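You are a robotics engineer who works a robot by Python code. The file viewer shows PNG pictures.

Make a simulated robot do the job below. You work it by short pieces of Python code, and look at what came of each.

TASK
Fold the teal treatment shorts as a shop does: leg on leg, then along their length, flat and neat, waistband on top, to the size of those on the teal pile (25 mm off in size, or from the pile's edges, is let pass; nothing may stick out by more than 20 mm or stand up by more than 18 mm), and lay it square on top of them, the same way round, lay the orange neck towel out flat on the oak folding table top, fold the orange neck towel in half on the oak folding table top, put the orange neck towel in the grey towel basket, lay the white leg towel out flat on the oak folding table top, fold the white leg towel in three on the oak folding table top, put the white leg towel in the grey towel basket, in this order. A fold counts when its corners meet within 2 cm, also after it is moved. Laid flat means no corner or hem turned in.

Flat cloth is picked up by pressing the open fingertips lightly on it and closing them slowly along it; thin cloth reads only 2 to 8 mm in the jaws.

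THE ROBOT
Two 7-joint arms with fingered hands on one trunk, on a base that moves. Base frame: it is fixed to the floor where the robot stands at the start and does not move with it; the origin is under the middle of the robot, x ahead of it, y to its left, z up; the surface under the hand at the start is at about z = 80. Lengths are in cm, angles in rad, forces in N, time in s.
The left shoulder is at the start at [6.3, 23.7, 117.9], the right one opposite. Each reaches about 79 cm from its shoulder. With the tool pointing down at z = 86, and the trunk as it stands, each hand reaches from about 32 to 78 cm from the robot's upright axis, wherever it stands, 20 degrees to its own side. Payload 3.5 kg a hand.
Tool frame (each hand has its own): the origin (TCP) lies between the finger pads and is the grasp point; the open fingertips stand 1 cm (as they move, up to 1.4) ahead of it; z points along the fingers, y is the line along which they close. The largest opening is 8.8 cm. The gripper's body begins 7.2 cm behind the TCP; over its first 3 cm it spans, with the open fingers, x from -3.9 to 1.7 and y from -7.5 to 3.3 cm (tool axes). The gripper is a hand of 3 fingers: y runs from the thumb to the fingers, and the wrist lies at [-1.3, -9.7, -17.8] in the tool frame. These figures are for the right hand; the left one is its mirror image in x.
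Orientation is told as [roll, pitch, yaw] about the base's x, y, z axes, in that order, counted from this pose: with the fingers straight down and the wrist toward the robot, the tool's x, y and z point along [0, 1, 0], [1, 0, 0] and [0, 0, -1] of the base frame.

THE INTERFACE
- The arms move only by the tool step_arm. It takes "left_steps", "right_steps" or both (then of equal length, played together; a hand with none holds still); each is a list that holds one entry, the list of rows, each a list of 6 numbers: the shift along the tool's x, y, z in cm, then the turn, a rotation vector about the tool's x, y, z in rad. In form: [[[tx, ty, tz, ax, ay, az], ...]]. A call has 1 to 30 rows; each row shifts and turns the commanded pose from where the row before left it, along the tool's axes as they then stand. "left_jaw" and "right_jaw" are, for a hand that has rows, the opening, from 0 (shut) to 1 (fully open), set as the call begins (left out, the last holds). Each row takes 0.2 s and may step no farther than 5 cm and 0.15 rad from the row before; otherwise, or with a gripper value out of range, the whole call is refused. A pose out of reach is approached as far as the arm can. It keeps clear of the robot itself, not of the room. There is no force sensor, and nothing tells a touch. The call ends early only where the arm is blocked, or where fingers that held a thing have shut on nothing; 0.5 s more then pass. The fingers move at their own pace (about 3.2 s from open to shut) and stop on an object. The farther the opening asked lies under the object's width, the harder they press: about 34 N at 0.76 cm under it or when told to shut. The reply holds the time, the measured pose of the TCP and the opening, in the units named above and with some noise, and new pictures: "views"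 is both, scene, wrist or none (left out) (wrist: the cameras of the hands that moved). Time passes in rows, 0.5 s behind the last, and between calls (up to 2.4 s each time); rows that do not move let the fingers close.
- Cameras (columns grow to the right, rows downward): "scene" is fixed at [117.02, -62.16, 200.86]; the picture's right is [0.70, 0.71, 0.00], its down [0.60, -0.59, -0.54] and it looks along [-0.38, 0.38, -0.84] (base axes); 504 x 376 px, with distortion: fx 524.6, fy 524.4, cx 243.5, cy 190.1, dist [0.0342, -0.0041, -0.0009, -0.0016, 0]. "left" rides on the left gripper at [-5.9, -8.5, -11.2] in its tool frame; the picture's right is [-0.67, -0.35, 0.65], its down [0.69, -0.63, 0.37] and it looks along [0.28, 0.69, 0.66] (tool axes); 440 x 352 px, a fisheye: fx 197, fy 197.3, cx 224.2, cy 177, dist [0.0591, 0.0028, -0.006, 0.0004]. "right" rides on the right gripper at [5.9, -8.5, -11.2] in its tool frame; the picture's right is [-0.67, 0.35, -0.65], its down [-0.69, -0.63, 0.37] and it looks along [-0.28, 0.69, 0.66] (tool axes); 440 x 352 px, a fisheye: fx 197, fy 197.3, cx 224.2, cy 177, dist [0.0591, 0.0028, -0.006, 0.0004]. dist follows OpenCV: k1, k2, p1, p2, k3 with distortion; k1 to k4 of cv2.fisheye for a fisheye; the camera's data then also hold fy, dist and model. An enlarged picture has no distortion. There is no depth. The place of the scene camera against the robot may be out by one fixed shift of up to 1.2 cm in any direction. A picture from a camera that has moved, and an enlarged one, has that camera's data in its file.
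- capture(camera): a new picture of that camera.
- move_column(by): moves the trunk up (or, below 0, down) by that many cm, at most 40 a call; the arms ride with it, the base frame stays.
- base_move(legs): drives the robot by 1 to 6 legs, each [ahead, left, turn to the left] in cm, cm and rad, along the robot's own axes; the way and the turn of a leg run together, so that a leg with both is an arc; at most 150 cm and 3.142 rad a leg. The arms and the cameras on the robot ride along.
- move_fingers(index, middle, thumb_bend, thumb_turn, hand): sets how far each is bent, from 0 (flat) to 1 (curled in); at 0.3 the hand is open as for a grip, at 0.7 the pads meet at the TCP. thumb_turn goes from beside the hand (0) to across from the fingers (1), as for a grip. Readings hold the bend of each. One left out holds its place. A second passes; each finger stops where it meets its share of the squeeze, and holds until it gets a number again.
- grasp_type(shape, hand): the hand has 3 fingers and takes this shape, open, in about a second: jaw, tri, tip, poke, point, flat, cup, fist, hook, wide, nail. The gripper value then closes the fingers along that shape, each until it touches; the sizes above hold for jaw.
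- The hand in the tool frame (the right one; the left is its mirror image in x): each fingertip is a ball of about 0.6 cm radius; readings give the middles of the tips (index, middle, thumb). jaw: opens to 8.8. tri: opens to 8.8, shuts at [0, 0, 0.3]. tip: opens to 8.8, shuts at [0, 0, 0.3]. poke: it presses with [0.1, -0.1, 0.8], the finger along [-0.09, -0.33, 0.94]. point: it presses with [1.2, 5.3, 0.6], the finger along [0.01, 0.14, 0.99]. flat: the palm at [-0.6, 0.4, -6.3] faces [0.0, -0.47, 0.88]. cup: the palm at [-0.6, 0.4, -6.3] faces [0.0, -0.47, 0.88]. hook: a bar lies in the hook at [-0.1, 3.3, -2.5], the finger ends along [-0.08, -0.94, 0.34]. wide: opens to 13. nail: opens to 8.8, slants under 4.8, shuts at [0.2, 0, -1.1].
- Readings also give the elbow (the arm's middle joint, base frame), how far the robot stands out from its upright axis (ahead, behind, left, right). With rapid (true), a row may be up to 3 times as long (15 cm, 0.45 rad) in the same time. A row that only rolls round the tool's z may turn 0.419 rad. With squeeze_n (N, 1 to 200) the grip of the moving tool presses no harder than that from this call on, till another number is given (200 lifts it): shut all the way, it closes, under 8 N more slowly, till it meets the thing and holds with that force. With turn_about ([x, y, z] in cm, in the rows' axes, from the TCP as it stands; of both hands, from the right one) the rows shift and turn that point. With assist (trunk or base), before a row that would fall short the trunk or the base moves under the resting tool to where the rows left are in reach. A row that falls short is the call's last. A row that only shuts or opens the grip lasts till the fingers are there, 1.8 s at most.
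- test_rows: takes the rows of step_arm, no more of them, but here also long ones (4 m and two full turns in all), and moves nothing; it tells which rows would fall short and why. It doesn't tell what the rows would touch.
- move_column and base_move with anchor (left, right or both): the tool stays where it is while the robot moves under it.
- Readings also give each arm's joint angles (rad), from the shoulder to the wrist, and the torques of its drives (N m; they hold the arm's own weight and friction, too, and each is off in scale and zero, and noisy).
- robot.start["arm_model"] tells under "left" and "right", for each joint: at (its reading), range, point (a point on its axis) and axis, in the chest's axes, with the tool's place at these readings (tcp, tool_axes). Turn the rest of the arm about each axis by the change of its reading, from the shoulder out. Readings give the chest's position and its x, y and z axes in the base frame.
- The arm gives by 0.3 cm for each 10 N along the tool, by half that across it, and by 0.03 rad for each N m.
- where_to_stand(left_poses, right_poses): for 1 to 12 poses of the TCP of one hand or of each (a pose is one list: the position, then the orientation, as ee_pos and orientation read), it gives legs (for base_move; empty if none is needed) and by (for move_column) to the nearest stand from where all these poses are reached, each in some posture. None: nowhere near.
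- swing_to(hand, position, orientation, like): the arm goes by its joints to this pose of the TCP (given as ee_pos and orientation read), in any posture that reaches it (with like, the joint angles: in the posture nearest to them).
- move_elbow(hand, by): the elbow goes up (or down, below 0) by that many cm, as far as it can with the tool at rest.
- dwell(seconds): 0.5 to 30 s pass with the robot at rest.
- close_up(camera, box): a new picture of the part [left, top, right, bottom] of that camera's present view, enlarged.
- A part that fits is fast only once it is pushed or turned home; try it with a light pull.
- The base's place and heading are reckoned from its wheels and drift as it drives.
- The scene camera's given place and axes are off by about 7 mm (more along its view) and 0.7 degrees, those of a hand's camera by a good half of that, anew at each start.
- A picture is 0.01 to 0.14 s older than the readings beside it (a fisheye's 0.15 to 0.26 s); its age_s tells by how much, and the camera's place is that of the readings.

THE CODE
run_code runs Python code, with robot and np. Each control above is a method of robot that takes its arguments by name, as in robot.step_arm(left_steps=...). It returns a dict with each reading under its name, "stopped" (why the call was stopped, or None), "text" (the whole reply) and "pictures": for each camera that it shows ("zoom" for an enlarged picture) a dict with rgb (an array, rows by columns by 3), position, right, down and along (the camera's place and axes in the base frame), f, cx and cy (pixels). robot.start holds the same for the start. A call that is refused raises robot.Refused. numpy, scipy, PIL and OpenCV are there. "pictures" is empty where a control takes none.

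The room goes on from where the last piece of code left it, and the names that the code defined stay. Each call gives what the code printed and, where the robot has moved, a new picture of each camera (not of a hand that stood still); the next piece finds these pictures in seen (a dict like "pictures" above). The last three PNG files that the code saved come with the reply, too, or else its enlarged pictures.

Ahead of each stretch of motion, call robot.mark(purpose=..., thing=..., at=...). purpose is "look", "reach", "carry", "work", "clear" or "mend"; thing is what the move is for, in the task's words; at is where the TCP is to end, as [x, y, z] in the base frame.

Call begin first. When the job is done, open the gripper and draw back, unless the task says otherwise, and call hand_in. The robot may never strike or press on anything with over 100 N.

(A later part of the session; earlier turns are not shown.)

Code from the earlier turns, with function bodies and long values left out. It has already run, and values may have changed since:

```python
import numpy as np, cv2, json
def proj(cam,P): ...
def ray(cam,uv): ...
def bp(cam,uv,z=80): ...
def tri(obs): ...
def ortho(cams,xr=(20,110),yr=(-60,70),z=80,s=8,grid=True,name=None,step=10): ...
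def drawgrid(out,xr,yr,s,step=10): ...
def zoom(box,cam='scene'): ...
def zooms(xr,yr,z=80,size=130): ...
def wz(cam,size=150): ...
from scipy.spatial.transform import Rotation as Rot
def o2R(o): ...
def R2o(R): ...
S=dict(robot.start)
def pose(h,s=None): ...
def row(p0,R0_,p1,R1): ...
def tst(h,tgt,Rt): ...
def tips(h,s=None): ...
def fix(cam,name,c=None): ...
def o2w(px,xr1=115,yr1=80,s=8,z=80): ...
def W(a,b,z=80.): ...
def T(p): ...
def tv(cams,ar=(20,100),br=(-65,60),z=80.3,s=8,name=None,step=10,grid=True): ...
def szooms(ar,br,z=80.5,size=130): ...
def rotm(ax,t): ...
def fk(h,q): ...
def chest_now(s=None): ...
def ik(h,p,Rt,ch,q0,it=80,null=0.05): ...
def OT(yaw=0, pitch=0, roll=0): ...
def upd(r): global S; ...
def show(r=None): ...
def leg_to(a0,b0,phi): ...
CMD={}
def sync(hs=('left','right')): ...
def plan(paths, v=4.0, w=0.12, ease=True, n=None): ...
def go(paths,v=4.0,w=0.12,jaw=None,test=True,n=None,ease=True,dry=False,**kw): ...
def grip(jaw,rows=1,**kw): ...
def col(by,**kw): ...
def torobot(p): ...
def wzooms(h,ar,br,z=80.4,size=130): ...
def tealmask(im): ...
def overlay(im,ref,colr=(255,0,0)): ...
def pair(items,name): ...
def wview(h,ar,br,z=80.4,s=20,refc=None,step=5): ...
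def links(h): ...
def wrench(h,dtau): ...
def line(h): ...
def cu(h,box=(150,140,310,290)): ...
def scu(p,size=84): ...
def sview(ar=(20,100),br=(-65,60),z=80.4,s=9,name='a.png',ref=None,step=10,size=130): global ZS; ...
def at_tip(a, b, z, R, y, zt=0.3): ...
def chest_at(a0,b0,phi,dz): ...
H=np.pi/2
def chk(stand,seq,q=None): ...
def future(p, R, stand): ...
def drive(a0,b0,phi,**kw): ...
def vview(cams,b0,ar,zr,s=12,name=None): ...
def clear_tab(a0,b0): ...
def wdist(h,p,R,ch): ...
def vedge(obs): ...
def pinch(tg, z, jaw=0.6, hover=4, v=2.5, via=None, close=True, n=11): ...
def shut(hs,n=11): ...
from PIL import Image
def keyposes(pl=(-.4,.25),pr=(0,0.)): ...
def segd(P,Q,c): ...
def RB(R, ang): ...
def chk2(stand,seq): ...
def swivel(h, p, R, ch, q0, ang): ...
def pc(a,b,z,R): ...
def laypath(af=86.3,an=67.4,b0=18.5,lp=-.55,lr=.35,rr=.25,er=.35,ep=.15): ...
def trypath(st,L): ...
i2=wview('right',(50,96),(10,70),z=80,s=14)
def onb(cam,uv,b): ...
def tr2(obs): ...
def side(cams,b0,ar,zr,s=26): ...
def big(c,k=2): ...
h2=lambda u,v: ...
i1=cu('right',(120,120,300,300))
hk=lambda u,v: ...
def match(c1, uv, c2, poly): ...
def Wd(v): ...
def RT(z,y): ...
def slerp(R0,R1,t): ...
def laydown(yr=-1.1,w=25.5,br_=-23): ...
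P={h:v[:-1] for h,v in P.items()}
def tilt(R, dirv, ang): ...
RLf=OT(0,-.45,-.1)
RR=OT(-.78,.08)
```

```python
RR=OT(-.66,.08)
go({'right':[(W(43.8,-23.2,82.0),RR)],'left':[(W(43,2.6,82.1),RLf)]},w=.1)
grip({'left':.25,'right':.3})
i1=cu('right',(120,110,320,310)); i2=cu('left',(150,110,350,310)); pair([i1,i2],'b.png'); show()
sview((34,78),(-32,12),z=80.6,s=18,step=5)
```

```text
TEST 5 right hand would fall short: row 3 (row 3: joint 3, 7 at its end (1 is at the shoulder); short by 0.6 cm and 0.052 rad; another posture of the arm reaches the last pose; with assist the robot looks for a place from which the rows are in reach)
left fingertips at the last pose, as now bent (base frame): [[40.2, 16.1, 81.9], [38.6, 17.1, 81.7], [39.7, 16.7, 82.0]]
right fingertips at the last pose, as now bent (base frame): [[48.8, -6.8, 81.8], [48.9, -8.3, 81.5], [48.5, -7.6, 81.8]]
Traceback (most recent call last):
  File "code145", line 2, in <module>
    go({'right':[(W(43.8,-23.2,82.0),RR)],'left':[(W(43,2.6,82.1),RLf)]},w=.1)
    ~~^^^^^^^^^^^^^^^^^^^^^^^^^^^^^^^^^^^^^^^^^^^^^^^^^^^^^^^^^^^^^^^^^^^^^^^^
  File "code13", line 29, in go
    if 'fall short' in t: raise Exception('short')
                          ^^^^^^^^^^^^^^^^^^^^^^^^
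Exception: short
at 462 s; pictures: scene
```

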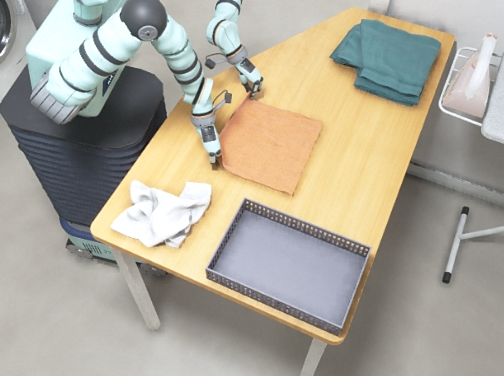

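```python
def tt(P,**kw):
    pl=plan(P,kw.get('v',4),kw.get('w',.1),True,None); t=robot.test_rows(**{h+'_steps':[pl[h][0][:30]] for h in pl})['text']
    return [l[:150] for l in t.split('\n') if 'short' in l]
sync(['right'])
for a,b,yr,pt in[(45.4,-22.9,-.89,.117),(45,-23.2,-.8,.117),(44.5,-23.2,-.7,.15),(44,-23.2,-.55,.15),(44,-23.2,-.6,.25),(44,-23.5,-.45,.1)]:
    print(a,b,yr,pt,tt({'right':[(W(a,b,82.1),OT(yr,pt,.03))]}))
```

```text
45.4 -22.9 -0.89 0.117 ['right hand would fall short: row 1 (row 1: joint 3, 7 at its end (1 is at the shoulder); short by 0.9 cm and 0.0 rad; another posture of the arm reach']
45 -23.2 -0.8 0.117 ['right hand would fall short: row 2 (row 2: joint 3, 7 at its end (1 is at the shoulder); short by 0.8 cm and 0.052 rad; another posture of the arm rea']
44.5 -23.2 -0.7 0.15 ['right hand would fall short: row 3 (row 3: joint 3, 7 at its end (1 is at the shoulder); short by 0.7 cm and 0.07 rad; another posture of the arm reac']
44 -23.2 -0.55 0.15 ['right hand would fall short: row 3 (row 3: joint 3, 7 at its end (1 is at the shoulder); short by 0.4 cm and 0.035 rad; another posture of the arm rea']
44 -23.2 -0.6 0.25 []
44 -23.5 -0.45 0.1 ['right hand would fall short: row 2, 4 (row 2: joint 3, 7 at its end (1 is at the shoulder); short by 0.4 cm and 0.035 rad; another posture of the arm ']
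at 462 s; pictures: scene
```

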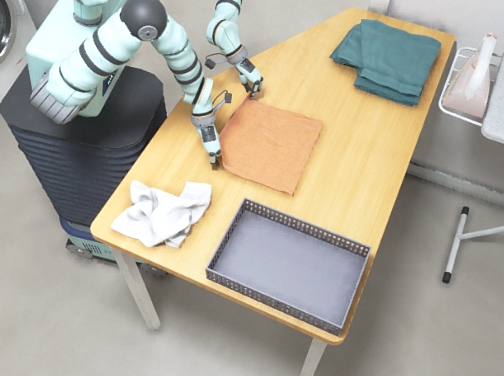

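```python
go({'left':[(W(43.2,2.6,82.1),RLf)]},w=.1)
robot.mark(purpose='clear',thing='orange neck towel',at=W(42,-26,90).tolist())
grip({'left':.25,'right':.4})
i1=cu('right',(120,110,320,310)); i2=cu('left',(150,110,350,310)); pair([i1,i2],'b.png'); show()
sview((34,78),(-32,12),z=80.6,s=18,step=5)
```

```text
left T [43.22  2.56 82.05] rpy [-0.1   -0.447 -0.006] w 2.28 q [1.05, 1.19, -1.26, 2.49, 0.37, -1.48, 2.06] elb [18. 33. 99.]
right T [ 45.5  -23.01  83.14] rpy [ 0.037  0.115 -0.894] w 3.69 q [2.69, 0.32, -2.56, 2.15, 2.05, -0.78, 3.02] elb [ 34. -27. 129.]
t 465.2 base [ -0.  -19.4] 11.5 chest [10.82, -15.52, 106.49] pitch 0.251 travel [-14.7, 30.7] stopped None
at 465 s; pictures: scene, right, left, b.png, a.png
```

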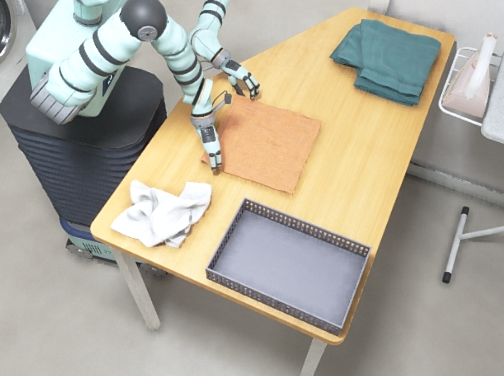

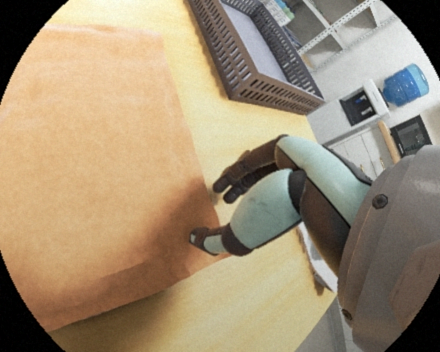

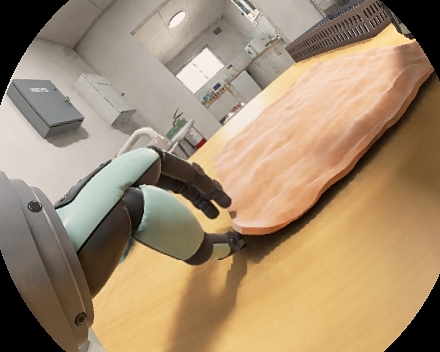

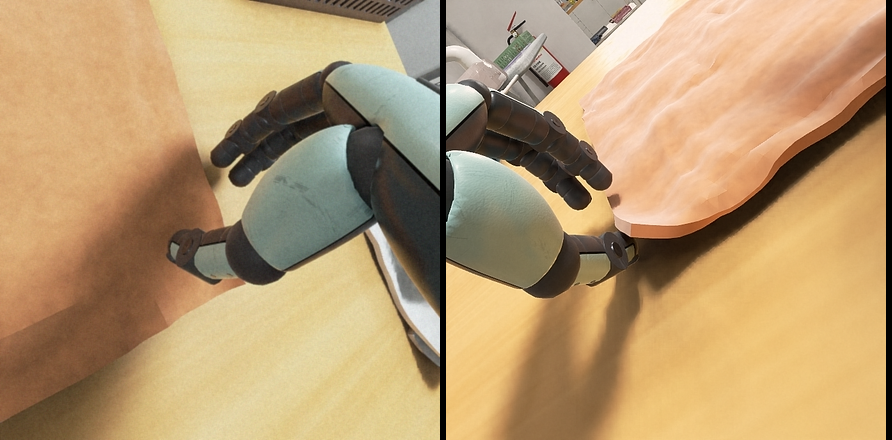

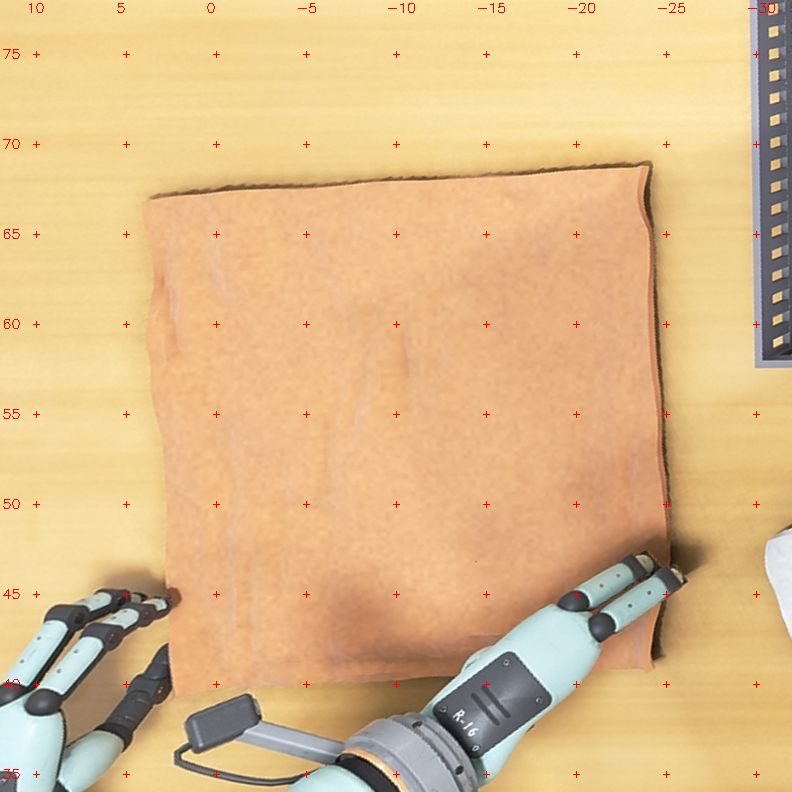

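```python
P={'right':[(W(46,-23,86),OT(-.75,.15)),(W(50,-22,92),OT(-.3,.1))],'left':[(W(43,5,83),RLf),(W(43.5,4,91),OT(-.5,-.15))]}
print(tt(P,v=2.5,w=.13))
P2={'right':[(W(46,-23,86),OT(-.75,.15)),(W(52,-21,93),OT(-.1,.1)),(W(62,-12,92),OT(1.2,0)),(W(64.3,-10.1,86),OT(H))],'left':[(W(43,5,83),RLf),(W(43.5,4,90),OT(-.5,-.15)),(W(44,-8,91),OT(-1.3,0)),(W(44,-10.9,86),OT(-H))]}
print(tt(P2,v=3,w=.14))
```

```text
[]
[]
at 465 s; pictures: scene
```

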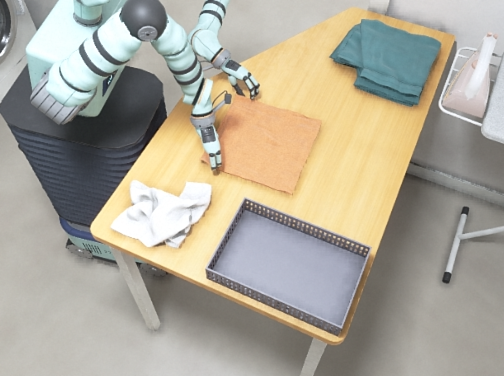

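```python
P2={'right':[(W(46,-23,86),OT(-.75,.15)),(W(52,-21,93),OT(-.1,.1)),(W(63,-11.5,92),OT(1.4,0))],'left':[(W(43,5,83),RLf),(W(43.5,4,90),OT(-.5,-.15)),(W(44,-9,92),OT(-1.45,0))]}
go(P2,v=3,w=.14,jaw={'right':.55}); upd(robot.dwell(seconds=1.0)); show()
ar,br=(34,74),(-30,10)
i4=sview(ar,br,z=80.5,s=18,step=2,name=None,size=100); i5=wview('left',ar,br,z=80.5,s=18,step=2); i6=wview('right',ar,br,z=80.5,s=18,step=2)
pair([i4],'a.png'); pair([i5,i6],'b.png')
```

```text
left T [43.97 -9.19 91.95] rpy [ 0.    -0.002 -1.451] w 2.28 q [1.77, 0.99, -1.32, 1.95, 2.21, -1.05, -0.12] elb [ 29.  25. 112.]
right T [ 63.05 -11.79  91.95] rpy [ 0.002 -0.003  1.398] w 4.67 q [1.86, 0.86, -1.48, 1.31, 2.34, -1.02, -0.21] elb [ 45. -45. 112.]
t 471.2 base [ -0.  -19.4] 11.5 chest [11.01, -15.54, 106.41] pitch 0.253 travel [-14.7, 30.7] stopped None
at 471 s; pictures: scene, right, left, a.png, b.png
```

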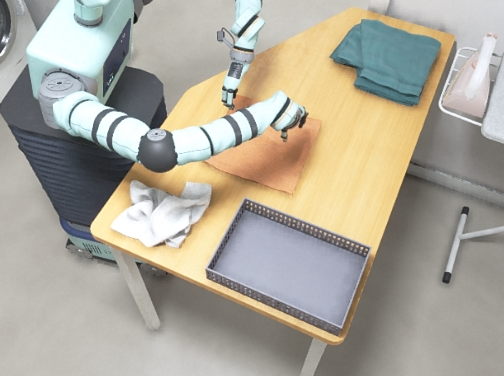

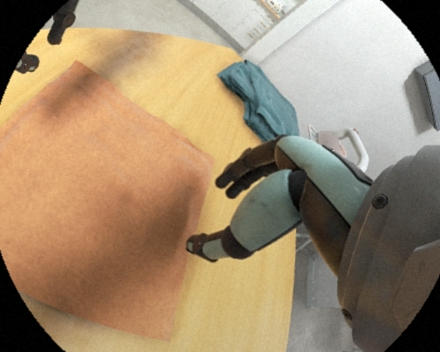

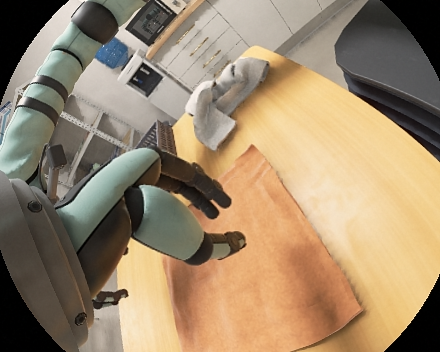

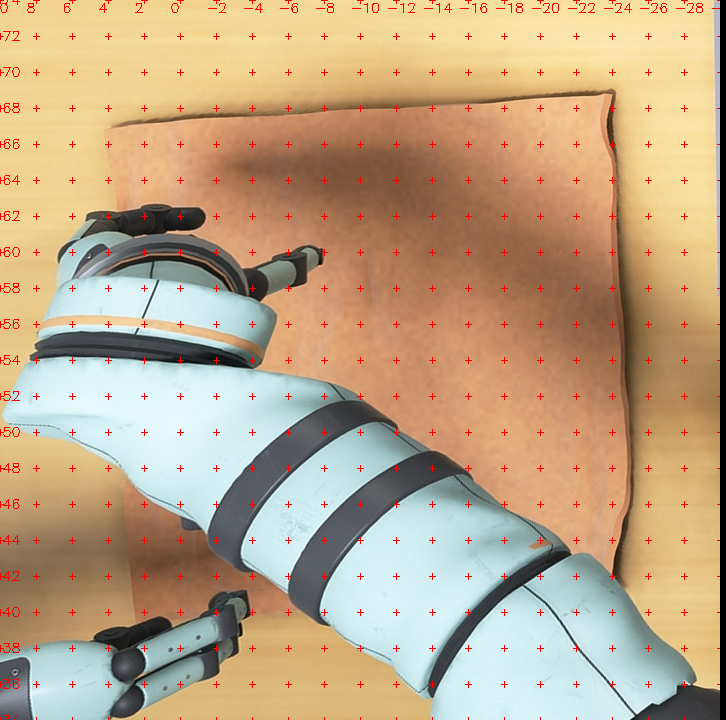

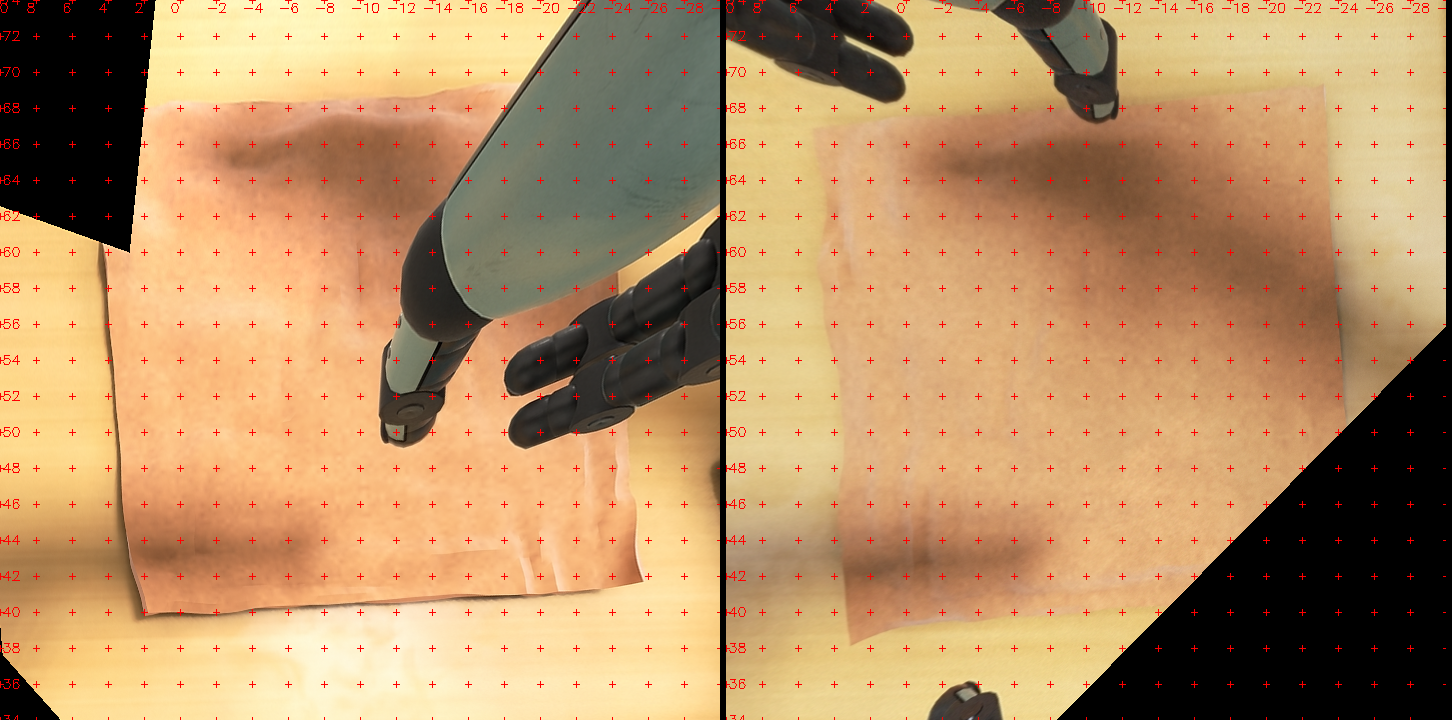

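```python
robot.mark(purpose='reach',thing='orange neck towel',at=W(64.3,-9.7,81).tolist())
RR,RLf=OT(H+.06),OT(-H+.06)
pinch({'right':(64.3,-9.7,RR),'left':(44.2,-10.9,RLf)},81.0,jaw=.6,hover=4,v=2.0,close=False)
```

```text
r z 81.23 dz 0.23 a 64.31 b -9.91 tq [14.23, 4.44, 3.68, 0.25, 0.0, -0.08, 0.06] tipz [80.94 80.89 81.  ]
l z 81.22 dz 0.22 a 44.22 b -11.02 tq [10.16, 3.16, 3.66, 0.65, -0.05, -0.47, 0.02] tipz [80.93 80.95 80.87]
at 475 s; pictures: scene, right, left
```

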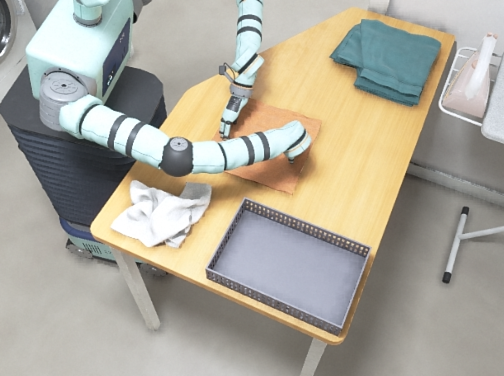

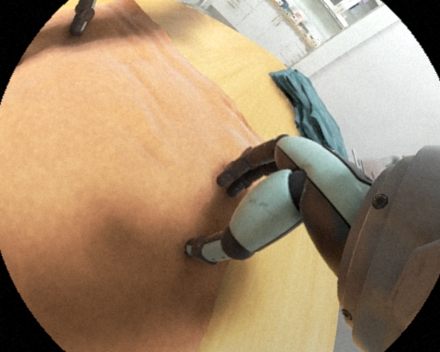

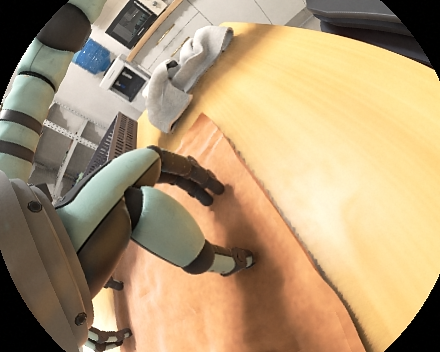

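```python
shut(['left','right'],11)
robot.mark(purpose='work',thing='orange neck towel',at=W(64,-5,82).tolist())
yc={h:(S[h+'_fingertips'][2][1]+(S[h+'_fingertips'][0][1]+S[h+'_fingertips'][1][1])/2)/2 for h in('left','right')}; print(yc)
def pcy(h,a,b,z,R): return at_tip(a,b,z,R,yc[h])
go({'right':[pcy('right',64.3,-10.6,85,RR),pcy('right',63.5,-16,94.5,RB(OT(H),.1))],'left':[pcy('left',44.2,-11,85,RLf),pcy('left',43.4,-16,94.5,OT(-H,-.1))]},v=1.6)
upd(robot.dwell(seconds=.5)); show()
c=zoom([200,80,340,200]); Image.fromarray(big(c)).save('z.png')
pair([cu('left',(130,90,380,340)),cu('right',(10,40,290,320))],'b.png')
```

```text
l z 81.28 dz 0.24 a 44.23 b -11.08 tq [10.3, 2.89, 3.34, 0.94, -0.08, -0.43, 0.13] tipz [81.   80.88 80.96] 0.0 [[-0.49, 0.26, 0.28], [1.07, 0.12, 0.4], [0.02, -1.02, 0.32]]
r z 81.26 dz 0.22 a 64.26 b -9.89 tq [14.46, 4.9, 3.72, -0.63, -0.11, -0.02, -0.04] tipz [81.01 80.91 81.13] 0.0 [[0.46, 0.12, 0.25], [-0.82, 0.01, 0.35], [-0.08, -0.97, 0.13]]
{'left': -0.41500000000000004, 'right': -0.4525}
left T [ 43.43 -16.47  94.77] rpy [ 0.003 -0.103 -1.576] w 0.0 q [1.81, 0.82, -1.26, 1.87, 2.27, -1.03, -0.17] elb [ 32.  21. 111.]
right T [ 63.48 -15.81  94.79] rpy [-0.101 -0.002  1.569] w 0.0 q [1.86, 0.97, -1.42, 1.36, 2.41, -1.13, -0.42] elb [ 44. -48. 113.]
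t 483.7 base [ -0.  -19.4] 11.5 chest [11.07, -15.56, 106.31] pitch 0.254 travel [-14.7, 30.7] stopped None
at 484 s; pictures: scene, right, left, z.png, b.png
```

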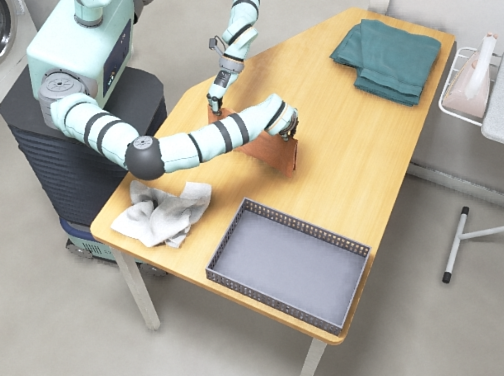

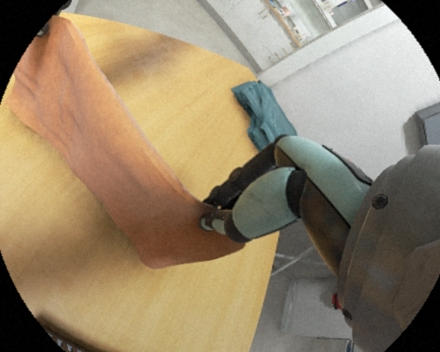

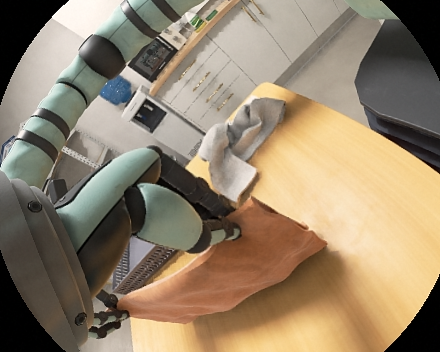

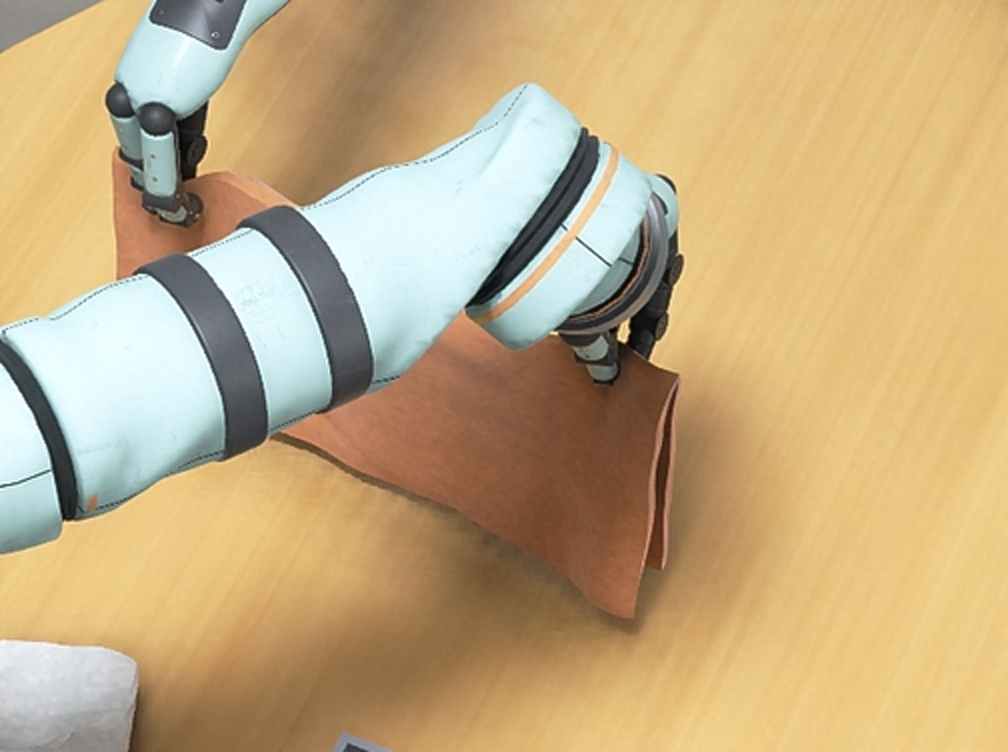

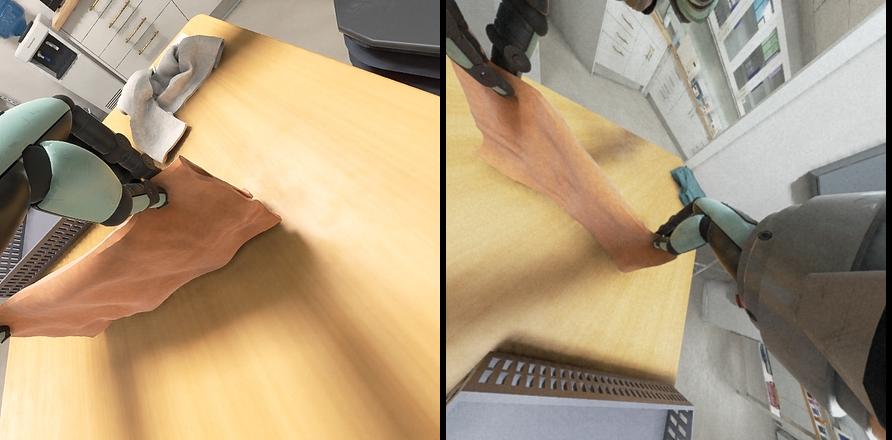

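```python
P={'right':[],'left':[]}
for b,z,t in[(-15.6,92,0),(-12,89.3,.3),(-7,85.6,.6),(-3,82.8,.9),(-1.8,82.1,1)]:
    P['right'].append(pcy('right',63.5,b,z,RB(OT(H,.15*t),.1+.15*t))); P['left'].append(pcy('left',43.3,b,z,OT(-H,-.1-.25*t)))
go(P,v=1.5); show()
i4=sview(ar,br,z=80.8,s=18,step=2,name=None,size=100); i5=wview('left',ar,br,z=80.8,s=18,step=2); i6=wview('right',ar,br,z=80.8,s=18,step=2)
pair([i4],'a.png'); pair([i5,i6],'b.png')
```

```text
left T [43.33 -2.18 82.42] rpy [-0.    -0.354 -1.576] w 0.0 q [1.17, 1.09, -1.04, 1.83, 2.49, -1.04, -0.9] elb [22. 31. 99.]
right T [63.46 -1.56 82.37] rpy [-0.253  0.14   1.532] w 0.0 q [1.83, 0.43, -1.6, 1.01, 2.02, -0.9, -0.28] elb [ 45. -33. 108.]
t 489.0 base [ -0.  -19.4] 11.5 chest [10.97, -15.45, 106.34] pitch 0.254 travel [-14.7, 30.7] stopped None
at 489 s; pictures: scene, right, left, a.png, b.png
```

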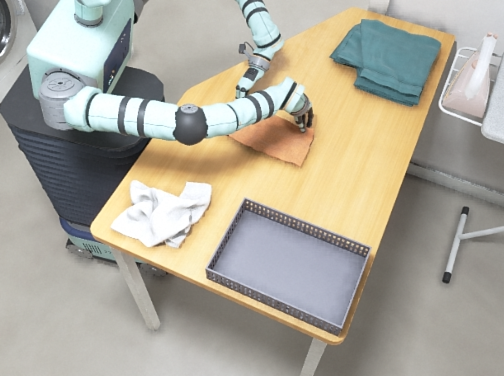

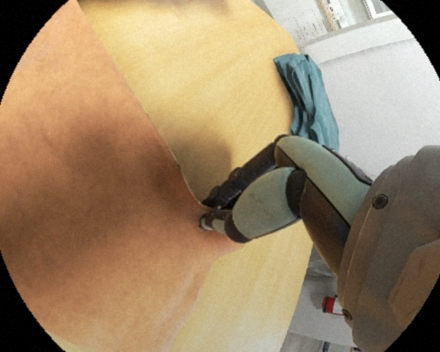

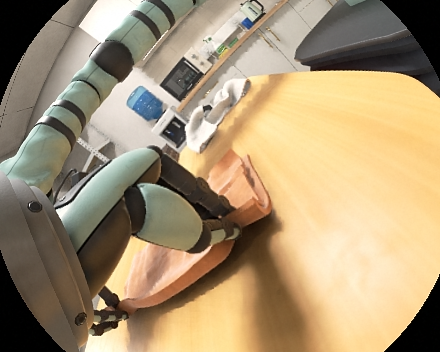

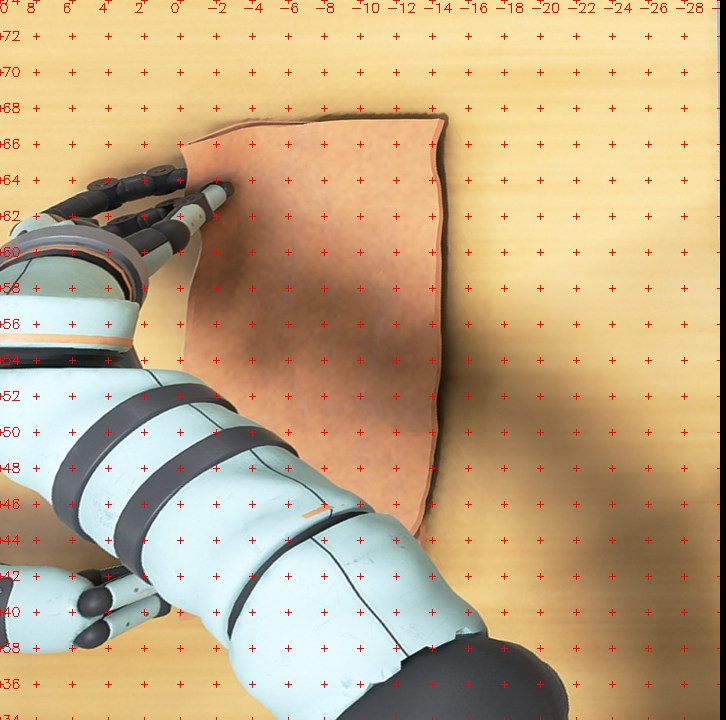

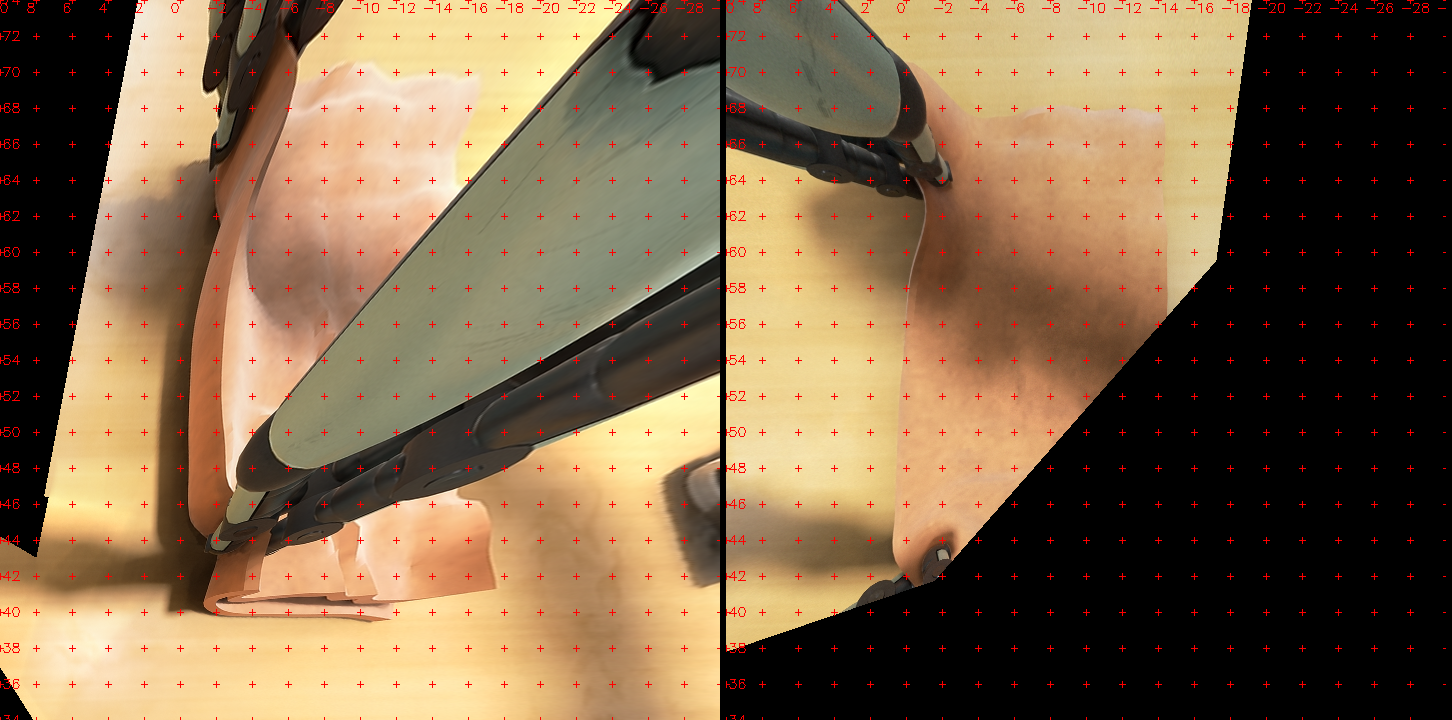

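```python
robot.mark(purpose='clear',thing='orange neck towel',at=W(65,-9,92).tolist())
grip({'left':.3,'right':.3})
go({'right':[(W(63.3,0,85),RB(OT(H,.1),.22)),(W(63,-4,91),RB(OT(1.0),.1)),(W(64,-10,93),OT(.3,-.05))],
    'left':[(W(43.3,1,84.5),OT(-H,-.3)),(W(43,0,90),OT(-1.0,-.15)),(W(43,-3,92),OT(-.4,0))]},v=3,w=.14,jaw={'left':.5,'right':.5})
upd(robot.dwell(seconds=.6)); show()
ar,br=(35,73),(-22,6)
i4=sview(ar,br,z=80.8,s=20,step=2,name=None,size=100); i5=wview('left',ar,br,z=80.8,s=20,step=2); i6=wview('right',ar,br,z=80.8,s=20,step=2)
pair([i4,i5,i6],'a.png')
```

```text
left T [43.03 -3.1  91.94] rpy [-0.005 -0.    -0.404] w 4.37 q [1.81, 1.18, -1.36, 2.34, 1.49, -1.27, 1.48] elb [ 25.  29. 114.]
right T [ 63.97 -10.33  93.04] rpy [ 0.004 -0.054  0.3  ] w 4.26 q [2.36, 0.68, -2.14, 1.55, 1.66, -0.82, 1.63] elb [ 41. -37. 124.]
t 494.0 base [ -0.  -19.4] 11.5 chest [10.94, -15.52, 106.43] pitch 0.252 travel [-14.7, 30.7] stopped None
at 494 s; pictures: scene, right, left, a.png
```

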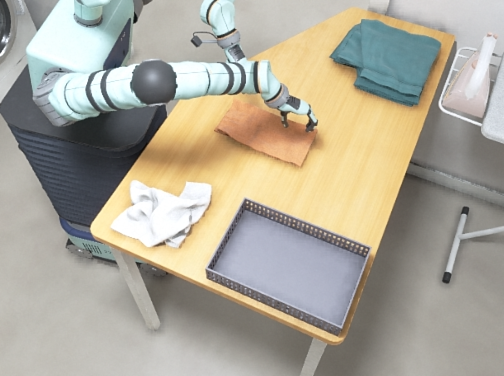

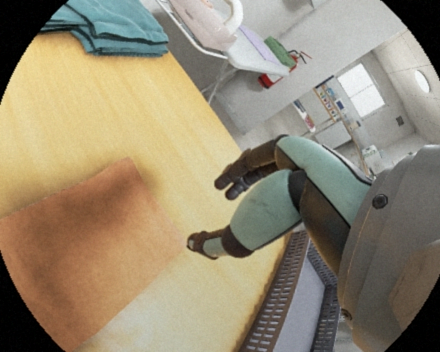

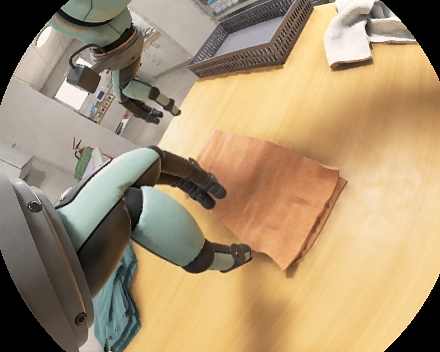

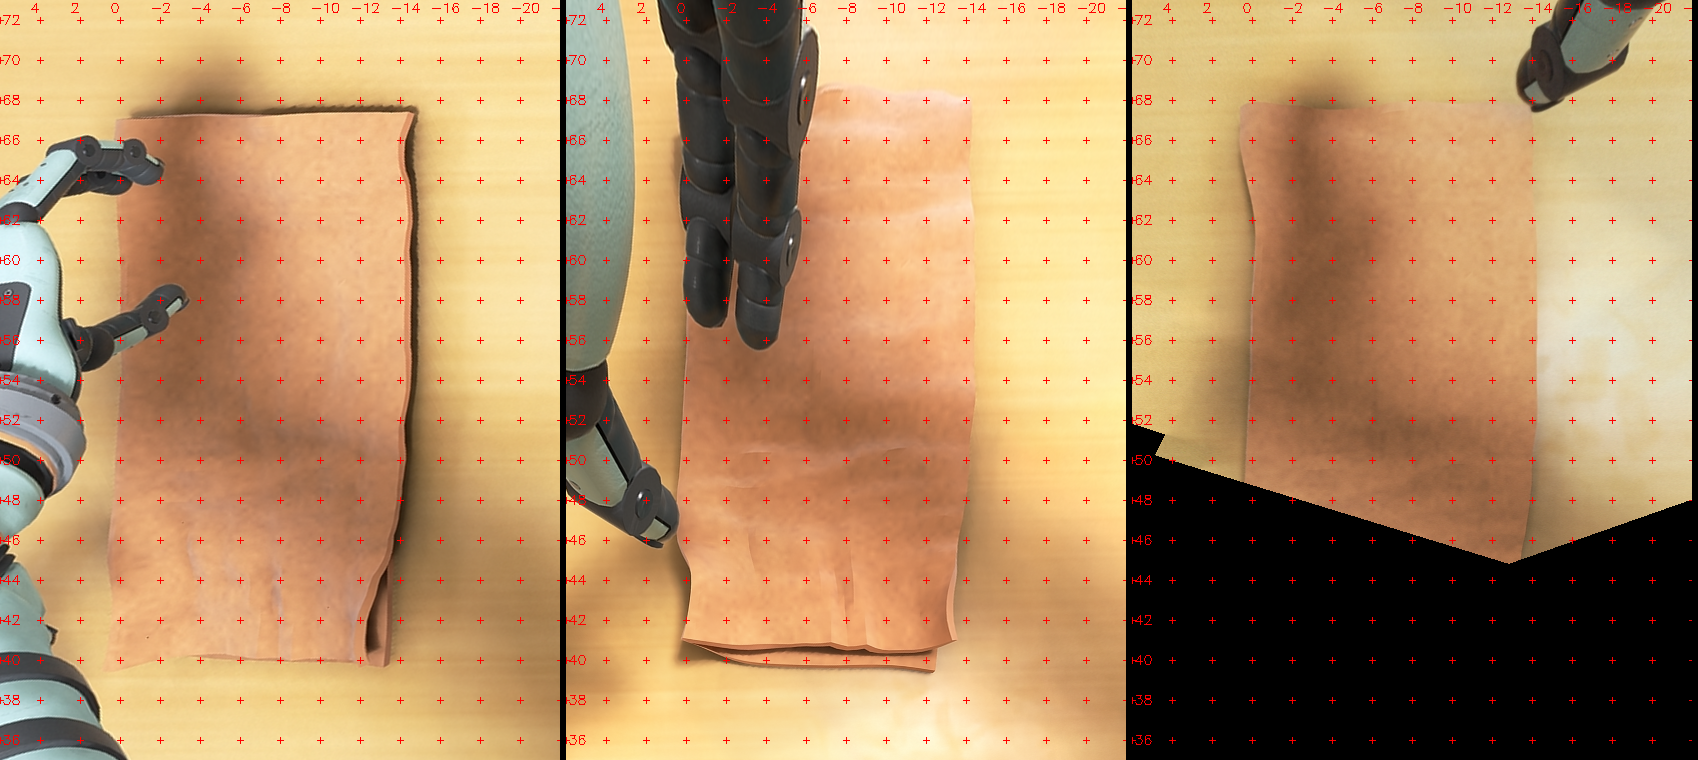

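```python
c1=zoom([285,140,325,172]); c2=zoom([208,112,248,142])
pair([big(c1,1.7),big(c2,1.7)],'z.png')
cl=zoom([195,115,255,175],'left'); cl2=zoom([300,150,360,210],'left'); pair([big(cl,1.8),big(cl2,1.8)],'b.png')
```

```text
at 494 s; pictures: z.png, b.png
```

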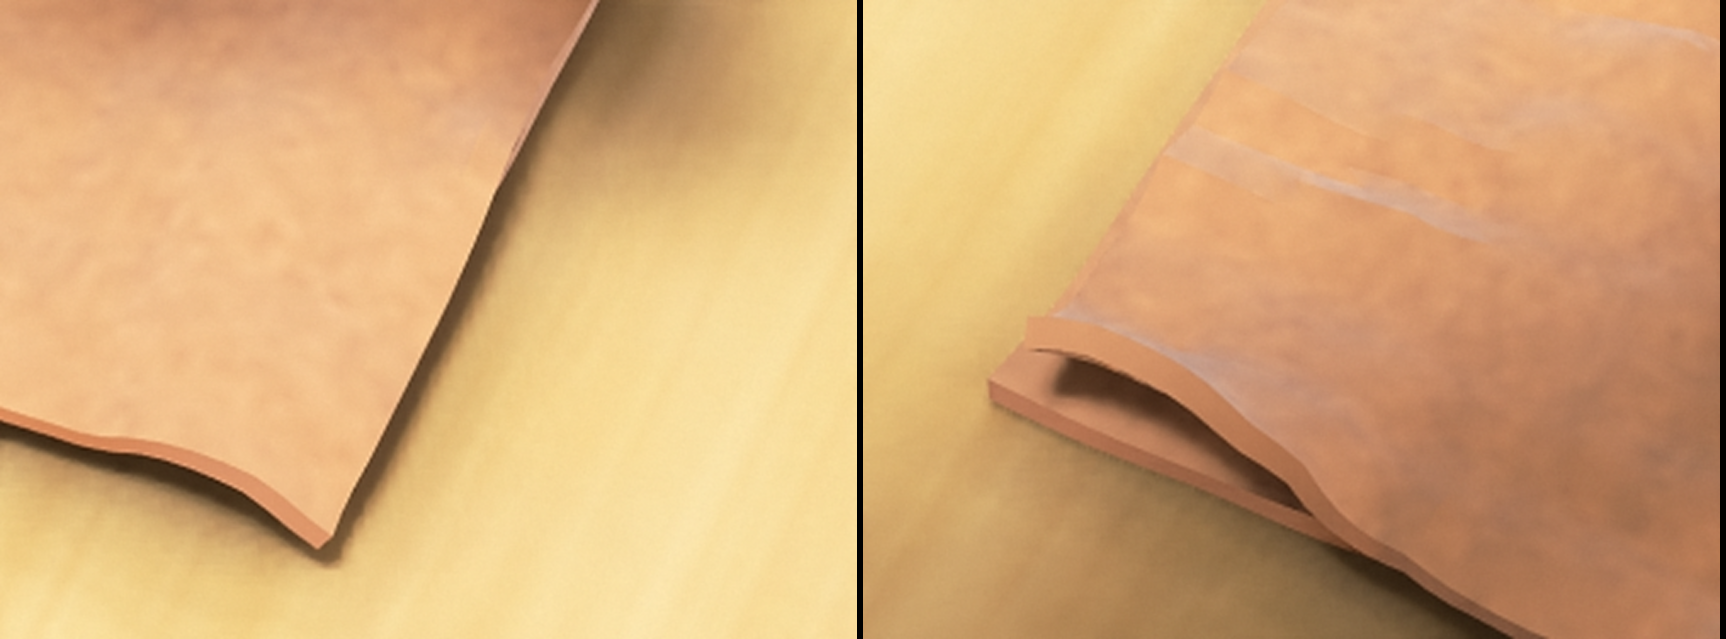

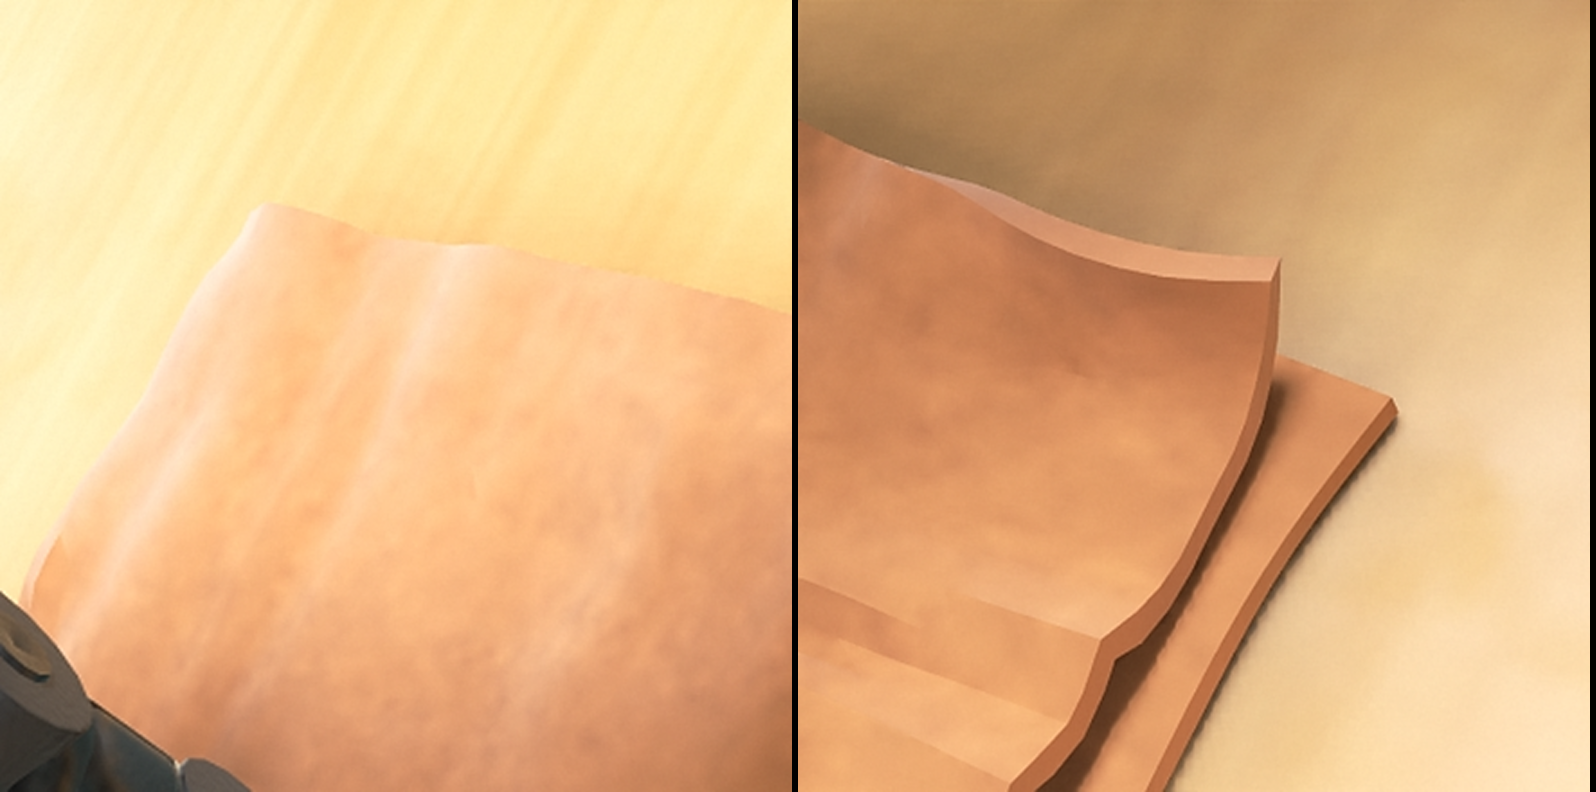

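```python
robot.mark(purpose='reach',thing='orange neck towel',at=W(64.3,-8.5,81.2).tolist())
RR,RLf=OT(0,.03),OT(0,-.03)
pinch({'right':(64.2,-8.3,RR),'left':(43.4,-8.3,RLf)},81.2,jaw=.55,hover=4,v=2.0,close=False)
print([T(p).round(1) for h in('left','right') for p in tips(h)]); show()
pair([cu('left',(150,110,350,310)),cu('right',(110,110,310,310))],'b.png')
```

```text
r z 81.53 dz 0.33 a 64.13 b -8.57 tq [13.25, 4.05, 3.38, -2.65, 0.07, 0.19, -0.03] tipz [81.18 81.13 81.36]
l z 81.48 dz 0.28 a 43.38 b -8.47 tq [9.2, 2.58, 3.06, 0.66, 0.22, 0.16, 0.06] tipz [81.32 81.25 81.25]
[array([46.3, -9. , 81.3]), array([46.4, -7.6, 81.2]), array([40.3, -8.4, 81.2]), array([67.1, -8. , 81.2]), array([67.1, -9.5, 81.1]), array([61.1, -8.6, 81.4])]
left T [43.38 -8.47 81.48] rpy [-0.002 -0.03  -0.004] w 4.71 q [1.75, 0.76, -1.61, 2.24, 1.22, -1.68, 2.35] elb [ 33.  20. 108.]
right T [64.13 -8.57 81.53] rpy [0.005 0.026 0.   ] w 4.71 q [2.14, 0.42, -2.16, 1.32, 1.69, -0.96, 1.97] elb [ 43. -31. 116.]
t 496.7 base [ -0.  -19.4] 11.5 chest [10.81, -15.64, 106.51] pitch 0.25 travel [-14.7, 30.7] stopped None
at 497 s; pictures: scene, right, left, b.png
```

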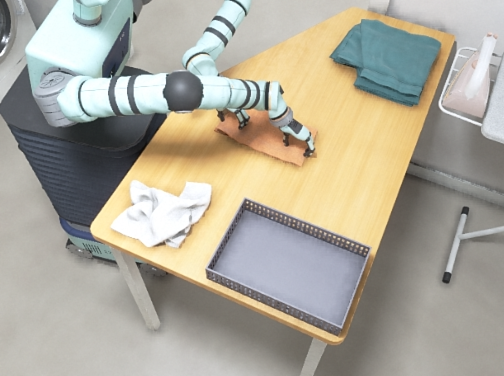

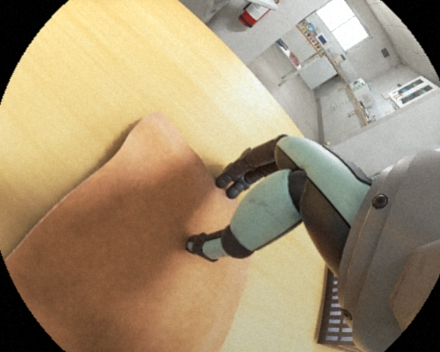

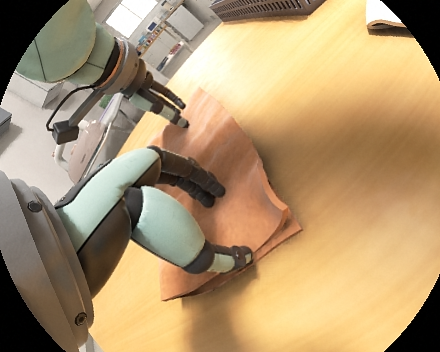

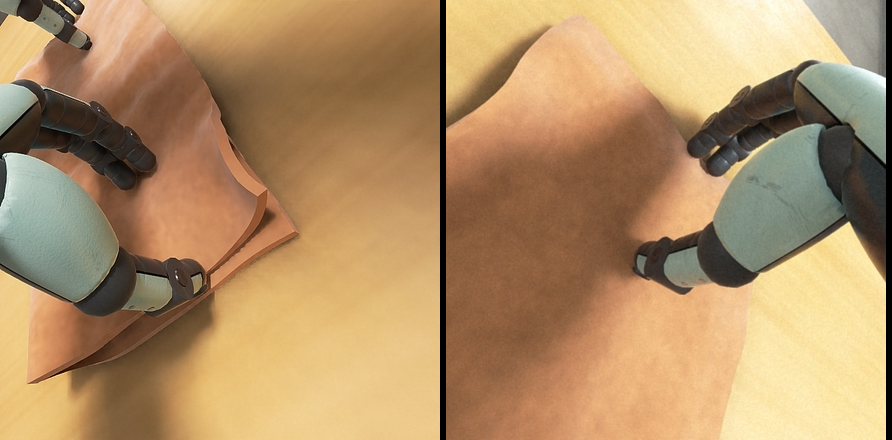

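```python
def shut_in(dv,n=7,m=5):
    a={}
    for h,d in dv.items():
        p,R=CMD[h]; r1=(R.T@Wd(d)/n).tolist()+[0,0,0]
        a[h+'_steps']=[[r1]*n+[[0.]*6]*m]; a[h+'_jaw']=0.; CMD[h]=(p+Wd(d),R)
    r=upd(robot.step_arm(**a))
    if r['stopped']: print('STOPPED',r['stopped'])
    for h in dv: print(line(h),S[h+'_grip_width'],S[h+'_fingertips'])
shut_in({'right':(-2.0,0,.05),'left':(2.7,0,.05)})
i1=[cu('left',(150,110,350,310)),cu('right',(110,110,310,310))]
robot.mark(purpose='carry',thing='orange neck towel',at=W(85,-44.5,83).tolist())
go({h:[(CMD[h][0]+[0,0,4],CMD[h][1])] for h in('left','right')},v=1.2)
pair(i1+[cu('left',(150,110,350,310)),cu('right',(110,110,310,310))],'b.png')
c=zoom([205,85,325,180]); Image.fromarray(big(c,2.2)).save('z.png')
```

```text
r z 81.54 dz 0.29 a 62.07 b -8.51 tq [12.39, 4.87, 2.44, -2.41, 0.02, -0.09, -0.07] tipz [81.09 81.19 81.41] 0.0 [[0.58, 0.56, 0.44], [-0.99, 0.67, 0.33], [0.06, -1.08, 0.16]]
l z 81.52 dz 0.27 a 46.12 b -8.46 tq [9.76, 2.74, 3.28, -0.06, -0.07, -0.38, 0.04] tipz [81.28 81.2  81.14] 0.04 [[-0.59, -0.15, 0.24], [0.83, 0.13, 0.32], [-0.06, -1.78, 0.33]]
at 502 s; pictures: scene, right, left, b.png, z.png
```

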